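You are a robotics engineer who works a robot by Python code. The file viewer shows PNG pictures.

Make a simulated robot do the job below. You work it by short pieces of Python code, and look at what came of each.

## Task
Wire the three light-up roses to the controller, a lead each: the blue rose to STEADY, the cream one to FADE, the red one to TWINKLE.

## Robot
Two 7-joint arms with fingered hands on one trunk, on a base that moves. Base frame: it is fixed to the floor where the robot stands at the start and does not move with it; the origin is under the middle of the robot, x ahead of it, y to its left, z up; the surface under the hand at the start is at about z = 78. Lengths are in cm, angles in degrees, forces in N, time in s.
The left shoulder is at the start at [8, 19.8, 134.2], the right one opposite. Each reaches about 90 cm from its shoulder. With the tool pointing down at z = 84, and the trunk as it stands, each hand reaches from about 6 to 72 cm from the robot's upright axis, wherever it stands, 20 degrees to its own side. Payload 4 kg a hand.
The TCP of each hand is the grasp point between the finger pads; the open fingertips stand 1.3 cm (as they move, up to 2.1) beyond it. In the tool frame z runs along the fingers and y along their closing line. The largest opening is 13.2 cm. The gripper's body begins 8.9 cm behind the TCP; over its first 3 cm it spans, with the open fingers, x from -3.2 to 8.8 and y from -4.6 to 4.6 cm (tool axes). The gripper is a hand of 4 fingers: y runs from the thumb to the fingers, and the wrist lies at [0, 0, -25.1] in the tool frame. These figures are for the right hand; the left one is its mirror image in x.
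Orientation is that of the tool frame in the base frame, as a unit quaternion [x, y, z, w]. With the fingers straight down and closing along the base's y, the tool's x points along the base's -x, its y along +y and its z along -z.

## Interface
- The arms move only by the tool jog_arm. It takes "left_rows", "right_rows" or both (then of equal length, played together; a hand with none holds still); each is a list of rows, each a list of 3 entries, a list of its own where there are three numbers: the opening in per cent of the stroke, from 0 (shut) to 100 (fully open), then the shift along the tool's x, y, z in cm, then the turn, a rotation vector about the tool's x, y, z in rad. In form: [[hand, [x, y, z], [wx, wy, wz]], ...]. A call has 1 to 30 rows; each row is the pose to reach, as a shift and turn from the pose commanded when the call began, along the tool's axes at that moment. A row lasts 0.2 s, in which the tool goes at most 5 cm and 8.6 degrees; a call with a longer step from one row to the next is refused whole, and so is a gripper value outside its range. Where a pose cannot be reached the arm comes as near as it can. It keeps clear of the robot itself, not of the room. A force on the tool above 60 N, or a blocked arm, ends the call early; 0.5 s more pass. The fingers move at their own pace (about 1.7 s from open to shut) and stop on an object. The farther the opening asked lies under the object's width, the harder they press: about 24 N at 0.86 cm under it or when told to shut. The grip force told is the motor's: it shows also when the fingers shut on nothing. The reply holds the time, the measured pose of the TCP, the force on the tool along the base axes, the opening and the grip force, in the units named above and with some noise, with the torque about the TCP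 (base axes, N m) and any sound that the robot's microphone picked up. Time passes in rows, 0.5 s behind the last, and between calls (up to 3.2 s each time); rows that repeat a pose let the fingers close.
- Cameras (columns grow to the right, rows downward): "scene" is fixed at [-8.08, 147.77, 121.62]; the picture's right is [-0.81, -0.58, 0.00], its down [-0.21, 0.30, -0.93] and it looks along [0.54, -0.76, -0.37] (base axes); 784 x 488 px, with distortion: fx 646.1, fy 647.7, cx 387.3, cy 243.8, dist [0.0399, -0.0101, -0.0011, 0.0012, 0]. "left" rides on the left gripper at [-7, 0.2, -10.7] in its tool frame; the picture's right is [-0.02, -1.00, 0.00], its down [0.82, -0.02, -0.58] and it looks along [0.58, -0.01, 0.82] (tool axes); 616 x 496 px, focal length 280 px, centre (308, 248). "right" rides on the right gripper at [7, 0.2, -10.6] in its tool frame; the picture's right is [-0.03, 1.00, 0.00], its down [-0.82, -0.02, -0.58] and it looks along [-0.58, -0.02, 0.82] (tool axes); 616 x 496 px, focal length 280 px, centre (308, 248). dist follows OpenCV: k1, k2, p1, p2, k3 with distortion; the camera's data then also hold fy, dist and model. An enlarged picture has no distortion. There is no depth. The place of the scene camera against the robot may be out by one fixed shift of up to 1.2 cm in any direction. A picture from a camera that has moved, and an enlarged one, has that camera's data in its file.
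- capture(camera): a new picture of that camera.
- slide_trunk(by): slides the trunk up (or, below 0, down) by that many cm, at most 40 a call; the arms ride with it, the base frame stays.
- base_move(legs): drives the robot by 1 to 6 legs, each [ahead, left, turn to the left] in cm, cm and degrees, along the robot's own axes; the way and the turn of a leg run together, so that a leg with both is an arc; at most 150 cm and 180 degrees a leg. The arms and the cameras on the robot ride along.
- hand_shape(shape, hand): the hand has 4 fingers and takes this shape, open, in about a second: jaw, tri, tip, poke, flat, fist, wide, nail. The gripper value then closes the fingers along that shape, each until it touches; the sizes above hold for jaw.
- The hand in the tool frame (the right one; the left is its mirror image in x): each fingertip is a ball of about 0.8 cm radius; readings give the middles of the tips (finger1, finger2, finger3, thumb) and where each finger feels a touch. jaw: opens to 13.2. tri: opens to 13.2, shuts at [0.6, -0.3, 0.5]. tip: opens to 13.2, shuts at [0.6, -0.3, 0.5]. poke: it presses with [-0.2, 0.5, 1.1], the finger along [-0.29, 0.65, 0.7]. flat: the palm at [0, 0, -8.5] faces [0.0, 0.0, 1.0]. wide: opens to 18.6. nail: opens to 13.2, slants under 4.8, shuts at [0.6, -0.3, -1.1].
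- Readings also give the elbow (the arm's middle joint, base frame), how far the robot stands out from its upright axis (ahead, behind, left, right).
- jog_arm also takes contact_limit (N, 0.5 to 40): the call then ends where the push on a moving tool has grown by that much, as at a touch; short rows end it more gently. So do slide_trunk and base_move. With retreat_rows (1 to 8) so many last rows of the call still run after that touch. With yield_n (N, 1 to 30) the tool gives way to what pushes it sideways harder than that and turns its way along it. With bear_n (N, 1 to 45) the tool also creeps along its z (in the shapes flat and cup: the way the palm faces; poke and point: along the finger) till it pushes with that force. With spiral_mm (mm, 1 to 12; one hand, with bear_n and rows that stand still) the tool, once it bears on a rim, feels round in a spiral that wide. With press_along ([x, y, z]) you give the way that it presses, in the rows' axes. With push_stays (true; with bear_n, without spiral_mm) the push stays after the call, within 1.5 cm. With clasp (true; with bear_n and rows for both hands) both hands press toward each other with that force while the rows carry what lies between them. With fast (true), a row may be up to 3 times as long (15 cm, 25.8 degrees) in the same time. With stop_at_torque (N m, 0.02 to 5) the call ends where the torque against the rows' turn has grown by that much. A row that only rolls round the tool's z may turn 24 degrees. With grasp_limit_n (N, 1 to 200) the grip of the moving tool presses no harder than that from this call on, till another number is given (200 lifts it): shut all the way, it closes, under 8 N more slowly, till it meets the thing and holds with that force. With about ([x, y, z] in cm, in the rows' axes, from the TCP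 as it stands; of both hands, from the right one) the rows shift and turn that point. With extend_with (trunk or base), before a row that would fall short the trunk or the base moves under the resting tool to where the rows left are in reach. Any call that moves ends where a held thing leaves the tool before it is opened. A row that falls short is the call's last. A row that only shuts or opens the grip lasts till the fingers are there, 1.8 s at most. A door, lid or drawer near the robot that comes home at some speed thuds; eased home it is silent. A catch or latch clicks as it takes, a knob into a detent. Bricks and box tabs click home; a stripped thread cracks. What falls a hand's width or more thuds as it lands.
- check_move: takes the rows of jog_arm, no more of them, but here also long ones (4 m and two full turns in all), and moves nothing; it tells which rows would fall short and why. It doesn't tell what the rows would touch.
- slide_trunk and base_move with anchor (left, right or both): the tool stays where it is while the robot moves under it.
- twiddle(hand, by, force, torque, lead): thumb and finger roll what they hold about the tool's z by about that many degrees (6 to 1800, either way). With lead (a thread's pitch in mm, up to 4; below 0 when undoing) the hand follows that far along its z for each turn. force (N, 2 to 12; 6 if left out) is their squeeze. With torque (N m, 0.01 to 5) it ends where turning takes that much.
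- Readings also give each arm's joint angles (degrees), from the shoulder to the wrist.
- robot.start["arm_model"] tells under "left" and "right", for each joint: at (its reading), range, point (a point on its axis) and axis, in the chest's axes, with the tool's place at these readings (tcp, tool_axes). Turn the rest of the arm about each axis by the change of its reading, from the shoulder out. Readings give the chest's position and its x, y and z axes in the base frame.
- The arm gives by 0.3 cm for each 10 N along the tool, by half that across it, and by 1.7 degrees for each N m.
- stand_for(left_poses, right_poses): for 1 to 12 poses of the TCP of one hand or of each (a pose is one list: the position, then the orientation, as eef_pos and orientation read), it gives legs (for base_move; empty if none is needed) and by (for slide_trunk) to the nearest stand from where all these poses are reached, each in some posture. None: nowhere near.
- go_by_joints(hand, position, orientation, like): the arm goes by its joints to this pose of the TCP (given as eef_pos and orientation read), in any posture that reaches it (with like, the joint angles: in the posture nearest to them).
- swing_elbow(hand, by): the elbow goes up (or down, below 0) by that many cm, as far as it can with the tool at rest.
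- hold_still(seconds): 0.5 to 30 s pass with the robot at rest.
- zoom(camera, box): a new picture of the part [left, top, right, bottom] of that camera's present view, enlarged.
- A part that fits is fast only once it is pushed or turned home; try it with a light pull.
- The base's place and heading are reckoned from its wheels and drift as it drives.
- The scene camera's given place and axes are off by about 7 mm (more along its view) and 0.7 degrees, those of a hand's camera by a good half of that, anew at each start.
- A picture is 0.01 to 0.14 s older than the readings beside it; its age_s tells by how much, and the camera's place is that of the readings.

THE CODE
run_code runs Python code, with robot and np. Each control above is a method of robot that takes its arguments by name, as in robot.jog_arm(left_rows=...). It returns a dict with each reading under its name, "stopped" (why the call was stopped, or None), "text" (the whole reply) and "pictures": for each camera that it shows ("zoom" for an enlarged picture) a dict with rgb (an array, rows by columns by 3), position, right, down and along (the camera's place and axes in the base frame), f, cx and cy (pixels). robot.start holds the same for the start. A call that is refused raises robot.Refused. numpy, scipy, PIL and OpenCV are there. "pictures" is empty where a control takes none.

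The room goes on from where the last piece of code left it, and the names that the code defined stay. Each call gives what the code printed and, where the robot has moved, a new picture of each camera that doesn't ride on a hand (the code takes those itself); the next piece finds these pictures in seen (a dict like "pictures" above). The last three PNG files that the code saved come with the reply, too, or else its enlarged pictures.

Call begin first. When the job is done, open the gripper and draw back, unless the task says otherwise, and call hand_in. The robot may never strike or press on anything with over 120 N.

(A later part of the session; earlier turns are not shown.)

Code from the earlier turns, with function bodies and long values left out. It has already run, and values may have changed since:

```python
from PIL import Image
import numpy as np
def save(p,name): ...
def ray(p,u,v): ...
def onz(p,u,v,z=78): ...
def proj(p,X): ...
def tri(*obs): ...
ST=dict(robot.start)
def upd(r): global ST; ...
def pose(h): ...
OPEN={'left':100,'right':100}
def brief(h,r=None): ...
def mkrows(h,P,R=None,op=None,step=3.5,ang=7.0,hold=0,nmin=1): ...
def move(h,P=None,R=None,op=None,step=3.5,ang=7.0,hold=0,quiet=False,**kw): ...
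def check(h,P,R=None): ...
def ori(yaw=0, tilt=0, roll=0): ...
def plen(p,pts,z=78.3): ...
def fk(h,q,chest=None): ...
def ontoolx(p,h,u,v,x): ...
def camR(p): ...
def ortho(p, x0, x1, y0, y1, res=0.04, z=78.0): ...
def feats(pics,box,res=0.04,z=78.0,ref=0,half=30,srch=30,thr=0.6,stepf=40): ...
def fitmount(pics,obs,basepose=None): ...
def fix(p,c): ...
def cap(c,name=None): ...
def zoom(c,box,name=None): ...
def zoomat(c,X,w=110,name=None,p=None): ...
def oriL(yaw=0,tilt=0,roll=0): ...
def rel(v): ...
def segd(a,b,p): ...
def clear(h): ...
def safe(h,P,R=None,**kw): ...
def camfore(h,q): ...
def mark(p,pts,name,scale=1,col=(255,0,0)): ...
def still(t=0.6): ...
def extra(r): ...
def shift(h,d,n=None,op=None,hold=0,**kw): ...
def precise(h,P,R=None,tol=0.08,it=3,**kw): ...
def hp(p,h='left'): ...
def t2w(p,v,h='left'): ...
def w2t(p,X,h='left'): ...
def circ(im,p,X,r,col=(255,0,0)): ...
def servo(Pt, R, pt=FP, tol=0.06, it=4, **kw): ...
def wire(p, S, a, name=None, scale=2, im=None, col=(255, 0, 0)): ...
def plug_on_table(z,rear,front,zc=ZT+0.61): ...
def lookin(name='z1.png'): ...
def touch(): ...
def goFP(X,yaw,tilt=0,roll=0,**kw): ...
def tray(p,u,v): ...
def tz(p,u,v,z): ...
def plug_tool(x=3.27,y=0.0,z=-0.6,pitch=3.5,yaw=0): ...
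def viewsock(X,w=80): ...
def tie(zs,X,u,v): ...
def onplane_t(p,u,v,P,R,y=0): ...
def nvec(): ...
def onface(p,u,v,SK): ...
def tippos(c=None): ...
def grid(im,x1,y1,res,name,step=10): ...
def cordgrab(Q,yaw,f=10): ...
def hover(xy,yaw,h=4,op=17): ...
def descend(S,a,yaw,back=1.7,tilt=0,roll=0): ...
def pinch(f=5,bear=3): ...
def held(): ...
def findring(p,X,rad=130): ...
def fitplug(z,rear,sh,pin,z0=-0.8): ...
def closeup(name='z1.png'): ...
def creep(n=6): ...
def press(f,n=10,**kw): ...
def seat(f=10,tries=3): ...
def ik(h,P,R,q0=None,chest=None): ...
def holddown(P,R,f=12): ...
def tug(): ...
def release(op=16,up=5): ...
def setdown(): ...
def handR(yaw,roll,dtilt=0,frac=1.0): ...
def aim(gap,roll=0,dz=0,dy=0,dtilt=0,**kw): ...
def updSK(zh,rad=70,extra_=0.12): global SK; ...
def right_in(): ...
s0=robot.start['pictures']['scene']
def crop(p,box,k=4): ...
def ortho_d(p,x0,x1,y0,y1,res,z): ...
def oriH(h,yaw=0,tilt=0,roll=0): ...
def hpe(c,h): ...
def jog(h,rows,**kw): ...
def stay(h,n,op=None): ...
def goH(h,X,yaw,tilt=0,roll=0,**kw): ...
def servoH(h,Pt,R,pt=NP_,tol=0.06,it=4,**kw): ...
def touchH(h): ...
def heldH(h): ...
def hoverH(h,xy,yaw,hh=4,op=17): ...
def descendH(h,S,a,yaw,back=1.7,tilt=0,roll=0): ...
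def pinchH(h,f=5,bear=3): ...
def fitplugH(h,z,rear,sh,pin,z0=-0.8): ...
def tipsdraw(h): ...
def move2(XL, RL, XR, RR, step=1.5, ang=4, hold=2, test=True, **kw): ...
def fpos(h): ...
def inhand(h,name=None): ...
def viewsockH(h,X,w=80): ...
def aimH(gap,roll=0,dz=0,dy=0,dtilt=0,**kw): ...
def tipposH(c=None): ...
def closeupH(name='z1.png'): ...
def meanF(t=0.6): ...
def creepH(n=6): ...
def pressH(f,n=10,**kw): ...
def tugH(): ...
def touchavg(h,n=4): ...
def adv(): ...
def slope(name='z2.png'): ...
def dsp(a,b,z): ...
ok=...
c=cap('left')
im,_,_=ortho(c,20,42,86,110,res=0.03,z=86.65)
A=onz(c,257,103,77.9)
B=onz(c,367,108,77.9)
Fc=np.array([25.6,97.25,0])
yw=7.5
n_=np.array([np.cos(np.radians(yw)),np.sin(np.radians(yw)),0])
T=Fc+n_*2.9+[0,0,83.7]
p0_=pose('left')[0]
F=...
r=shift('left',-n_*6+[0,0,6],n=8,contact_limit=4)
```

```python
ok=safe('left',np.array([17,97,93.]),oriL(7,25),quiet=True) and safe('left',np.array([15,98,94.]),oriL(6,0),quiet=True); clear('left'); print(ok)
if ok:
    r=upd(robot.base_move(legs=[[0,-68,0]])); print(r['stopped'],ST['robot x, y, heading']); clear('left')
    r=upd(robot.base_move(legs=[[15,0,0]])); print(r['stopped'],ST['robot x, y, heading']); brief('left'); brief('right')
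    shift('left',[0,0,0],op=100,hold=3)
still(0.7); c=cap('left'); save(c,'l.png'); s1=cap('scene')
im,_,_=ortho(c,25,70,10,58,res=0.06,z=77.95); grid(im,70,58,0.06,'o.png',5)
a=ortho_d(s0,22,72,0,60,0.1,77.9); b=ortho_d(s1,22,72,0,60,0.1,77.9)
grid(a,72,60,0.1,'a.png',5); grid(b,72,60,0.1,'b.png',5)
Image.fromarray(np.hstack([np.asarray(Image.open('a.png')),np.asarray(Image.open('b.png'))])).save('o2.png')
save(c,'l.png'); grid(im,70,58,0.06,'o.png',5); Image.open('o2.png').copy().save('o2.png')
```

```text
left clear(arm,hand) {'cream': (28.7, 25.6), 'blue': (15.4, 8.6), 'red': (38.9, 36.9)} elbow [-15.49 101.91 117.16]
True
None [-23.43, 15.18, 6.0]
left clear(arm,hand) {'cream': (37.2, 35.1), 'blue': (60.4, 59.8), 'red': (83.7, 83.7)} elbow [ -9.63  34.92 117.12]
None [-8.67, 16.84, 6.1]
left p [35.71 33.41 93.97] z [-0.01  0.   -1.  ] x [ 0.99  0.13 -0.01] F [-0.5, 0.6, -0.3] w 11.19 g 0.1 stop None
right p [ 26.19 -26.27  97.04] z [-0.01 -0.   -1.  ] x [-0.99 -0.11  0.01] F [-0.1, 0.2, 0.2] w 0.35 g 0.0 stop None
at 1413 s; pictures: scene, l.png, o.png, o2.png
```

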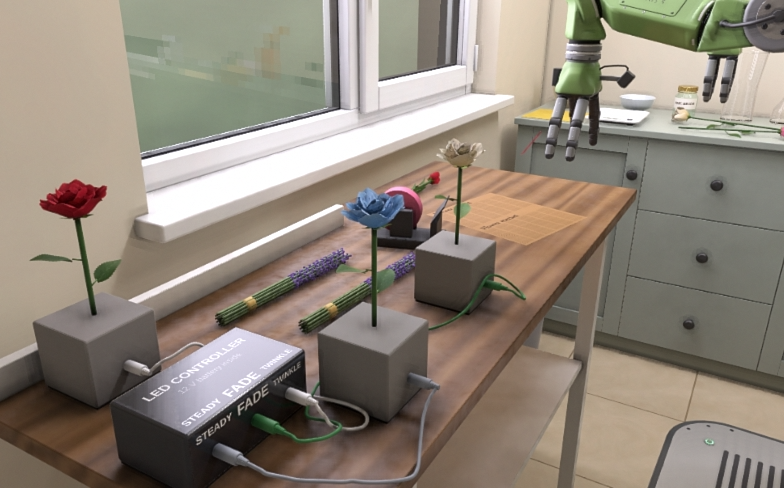

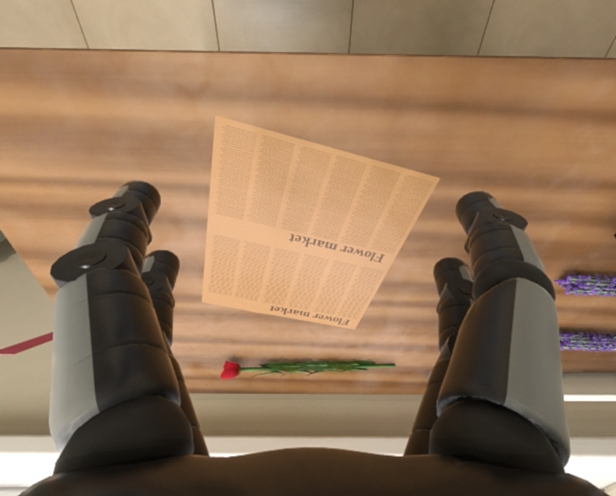

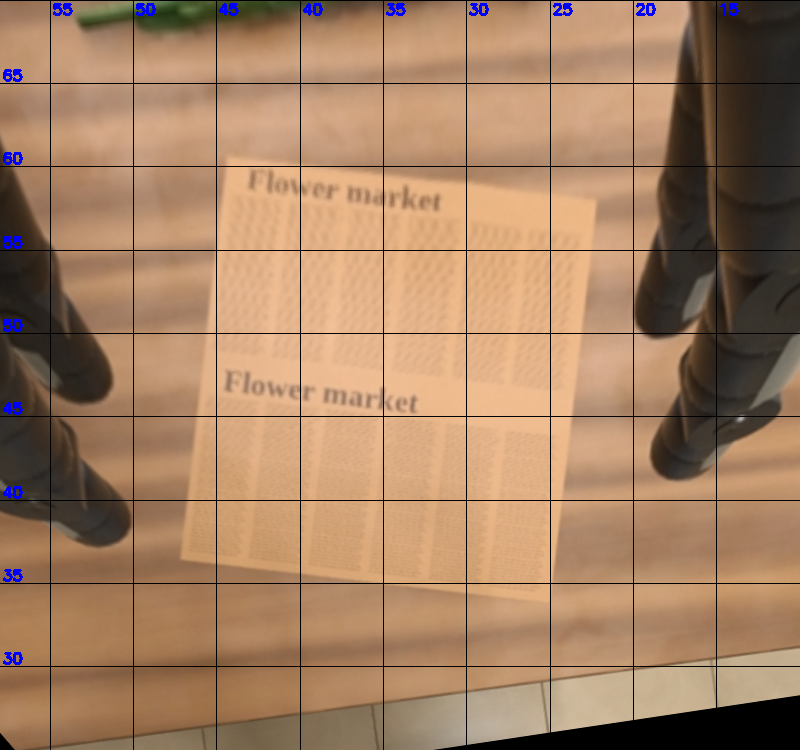

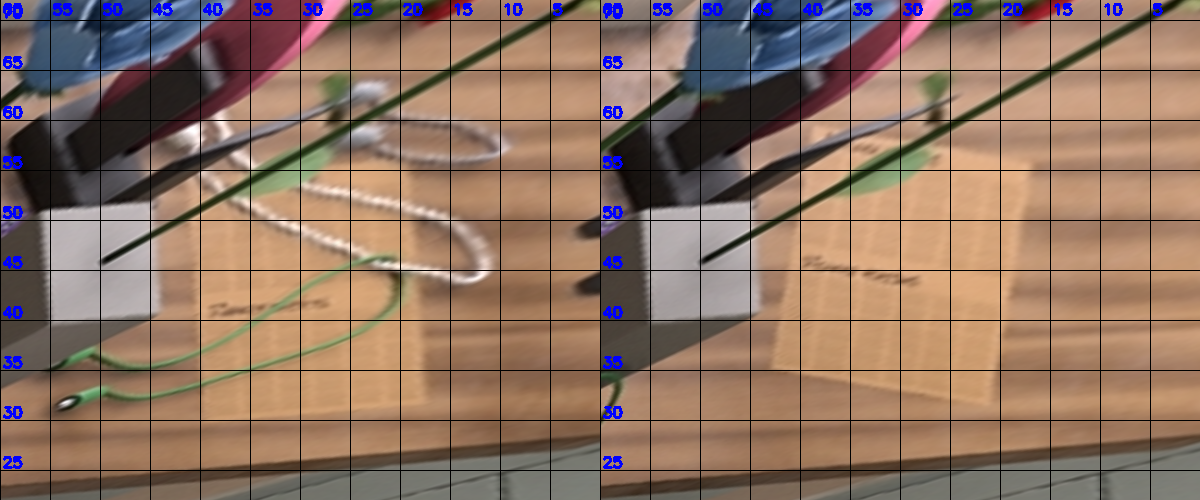

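```python
ok=safe('left',np.array([47.2,34.7,82.]),oriL(0,0),op=70,quiet=True,step=2.5,hold=2)
if ok:
    r=shift('left',[0,0,-2.6],n=10,contact_limit=2); print(pose('left')[0])
    r=jog('left',stay('left',10),bear_n=4); print(touchH('left'),pose('left')[0])
    p,R=pose('left'); d=R.inv().apply([-2.6,-0.4,0]); w=R.inv().apply([0,0,np.radians(14)])
    rows=[[70,[float(x) for x in d*i/14],[float(x) for x in w*i/14]] for i in range(1,15)]
    r=jog('left',rows+[rows[-1]]*2,bear_n=4); print(r['stopped'],pose('left')[0],ST['left_wrist_force'])
    shift('left',[0,0,4],n=4)
    safe('left',np.array([36,33.5,94.]),oriL(7,0),op=100,quiet=True,step=2.5,hold=2)
still(0.7); c=cap('left'); s1=cap('scene')
b=ortho_d(s1,22,72,0,60,0.1,77.9); grid(b,72,60,0.1,'b.png',5)
im2=Image.fromarray(np.hstack([np.asarray(Image.open('a.png')),np.asarray(Image.open('b.png'))]))
save(c,'l.png'); im,_,_=ortho(c,25,70,10,58,res=0.06,z=77.95); grid(im,70,58,0.06,'o.png',5); im2.save('o2.png')
```

```text
STOP stopped in row 10 (left hand): the force on the tool changed by as much as was asked; the commanded pose now lies on the row's line, as far along as the tool got
[47.43 34.55 79.44]
no touch [47.56 34.61 79.38]
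None [45.   34.2  79.49] [0.1, 0.0, 4.0]
at 1427 s; pictures: scene, l.png, o.png, o2.png
```

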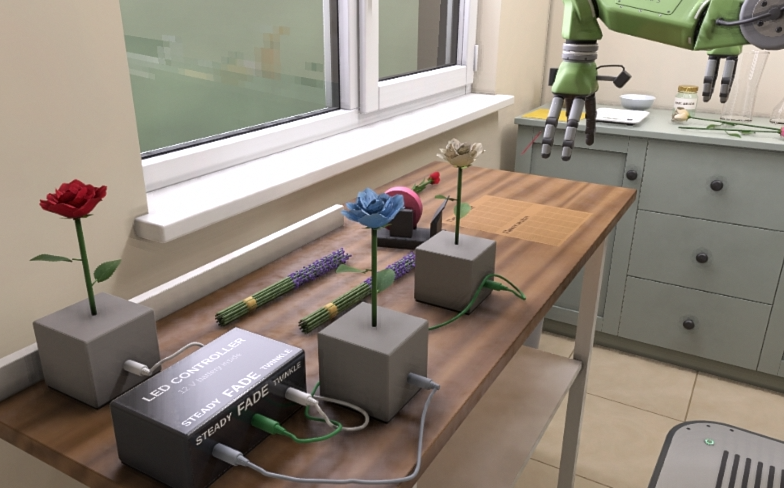

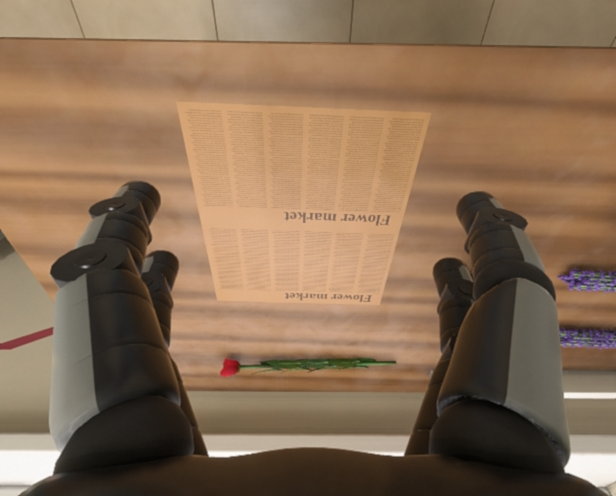

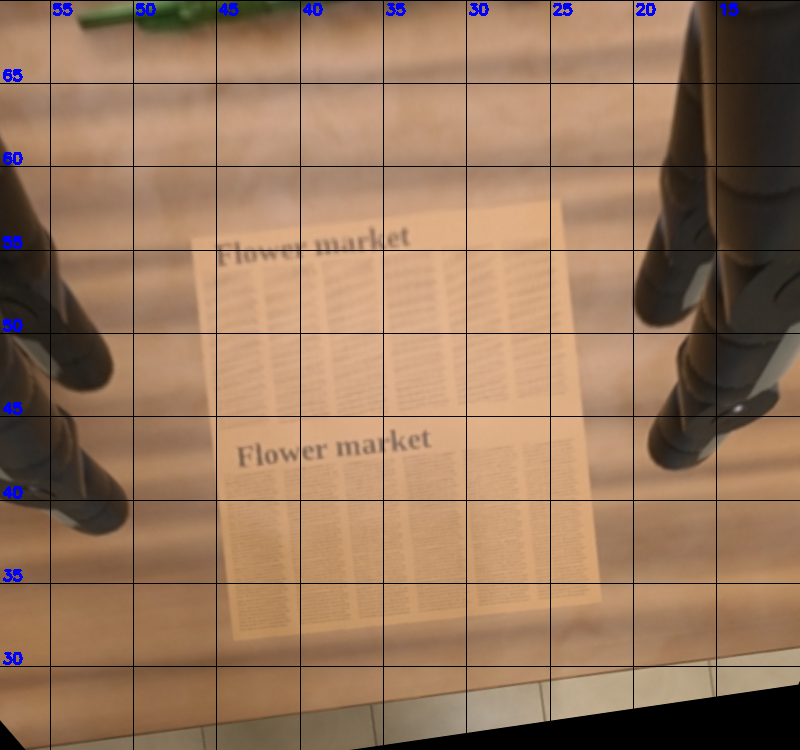

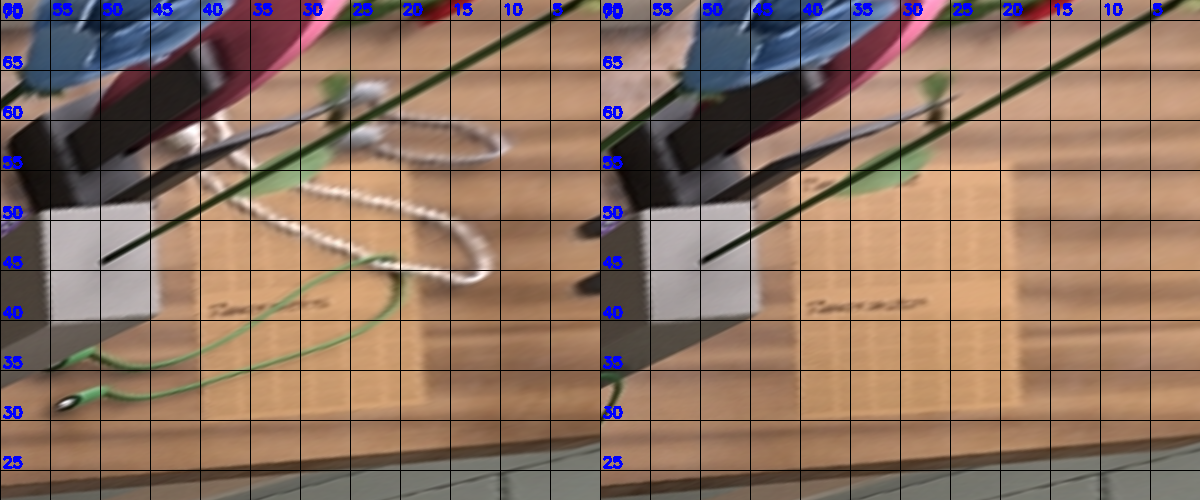

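```python
shift('right',[0,0,0],op=100,hold=9)
r=upd(robot.base_move(legs=[[-16,0,0]])); print(r['stopped'],ST['robot x, y, heading'])
r=upd(robot.hold_still(seconds=6)); print([l for l in r['text'].split('\n') if l.startswith('heard')]); brief('left'); brief('right')
zs=[zoom('scene',b) for b in ([100,335,200,397],[385,350,485,412],[450,255,550,317],[190,370,390,488])]
Image.fromarray(np.vstack([np.hstack([zs[0]['rgb'],zs[1]['rgb']]),np.hstack([zs[2]['rgb'],zs[3]['rgb']])]).astype('uint8')).save('w.png')
zoom('scene',[20,130,580,488],'z1.png')
s1=cap('scene'); print('blue',dsp((357,337.5),(374.5,326),86.65))
```

```text
None [-24.64, 15.23, 6.2]
[]
left p [20.   31.85 94.12] z [-0.  0. -1.] x [ 0.99  0.13 -0.  ] F [0.2, -0.4, 0.9] w 13.17 g 0.0 stop None
right p [ 10.08 -27.94  96.89] z [-0.01 -0.   -1.  ] x [-0.99 -0.12  0.01] F [-0.2, -0.1, -0.2] w 13.18 g 0.1 stop None
blue (array([-0.04, -3.16]), 3.16)
at 1439 s; pictures: scene, w.png, z1.png
```

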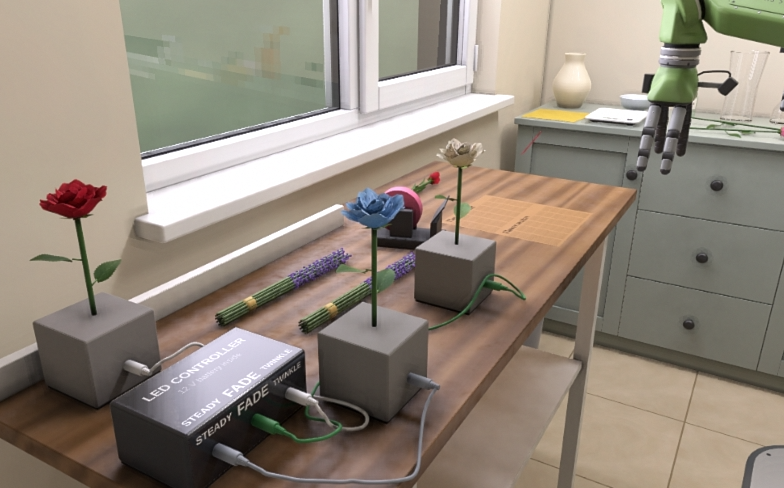

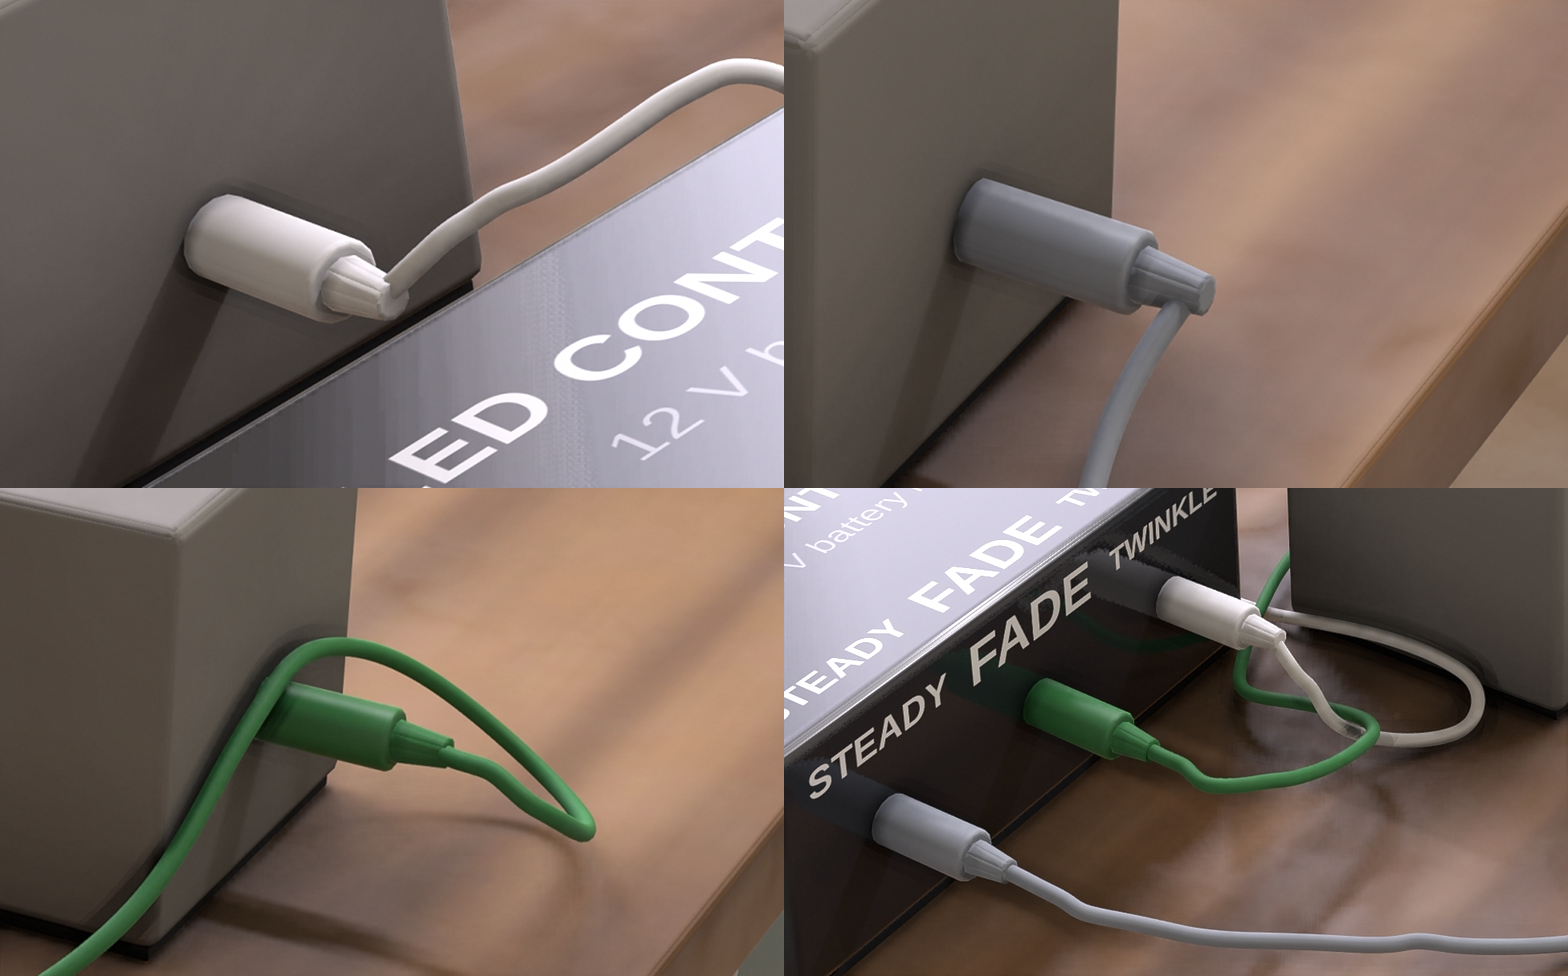

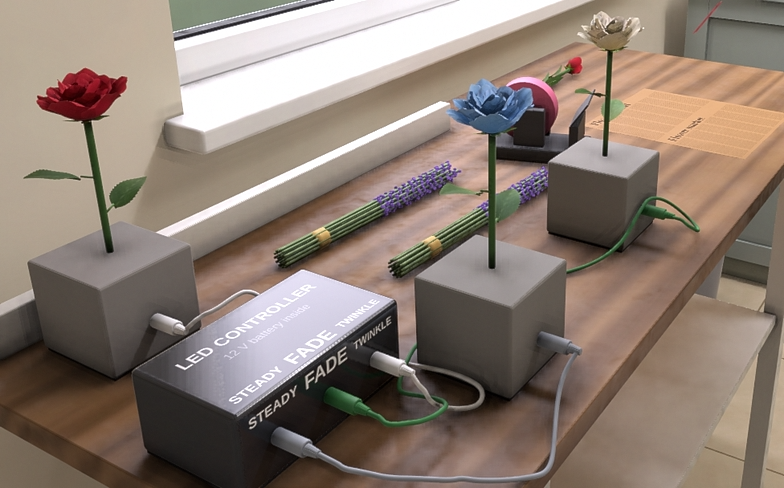

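Request:
hand_in()

```text
Handed in.
```

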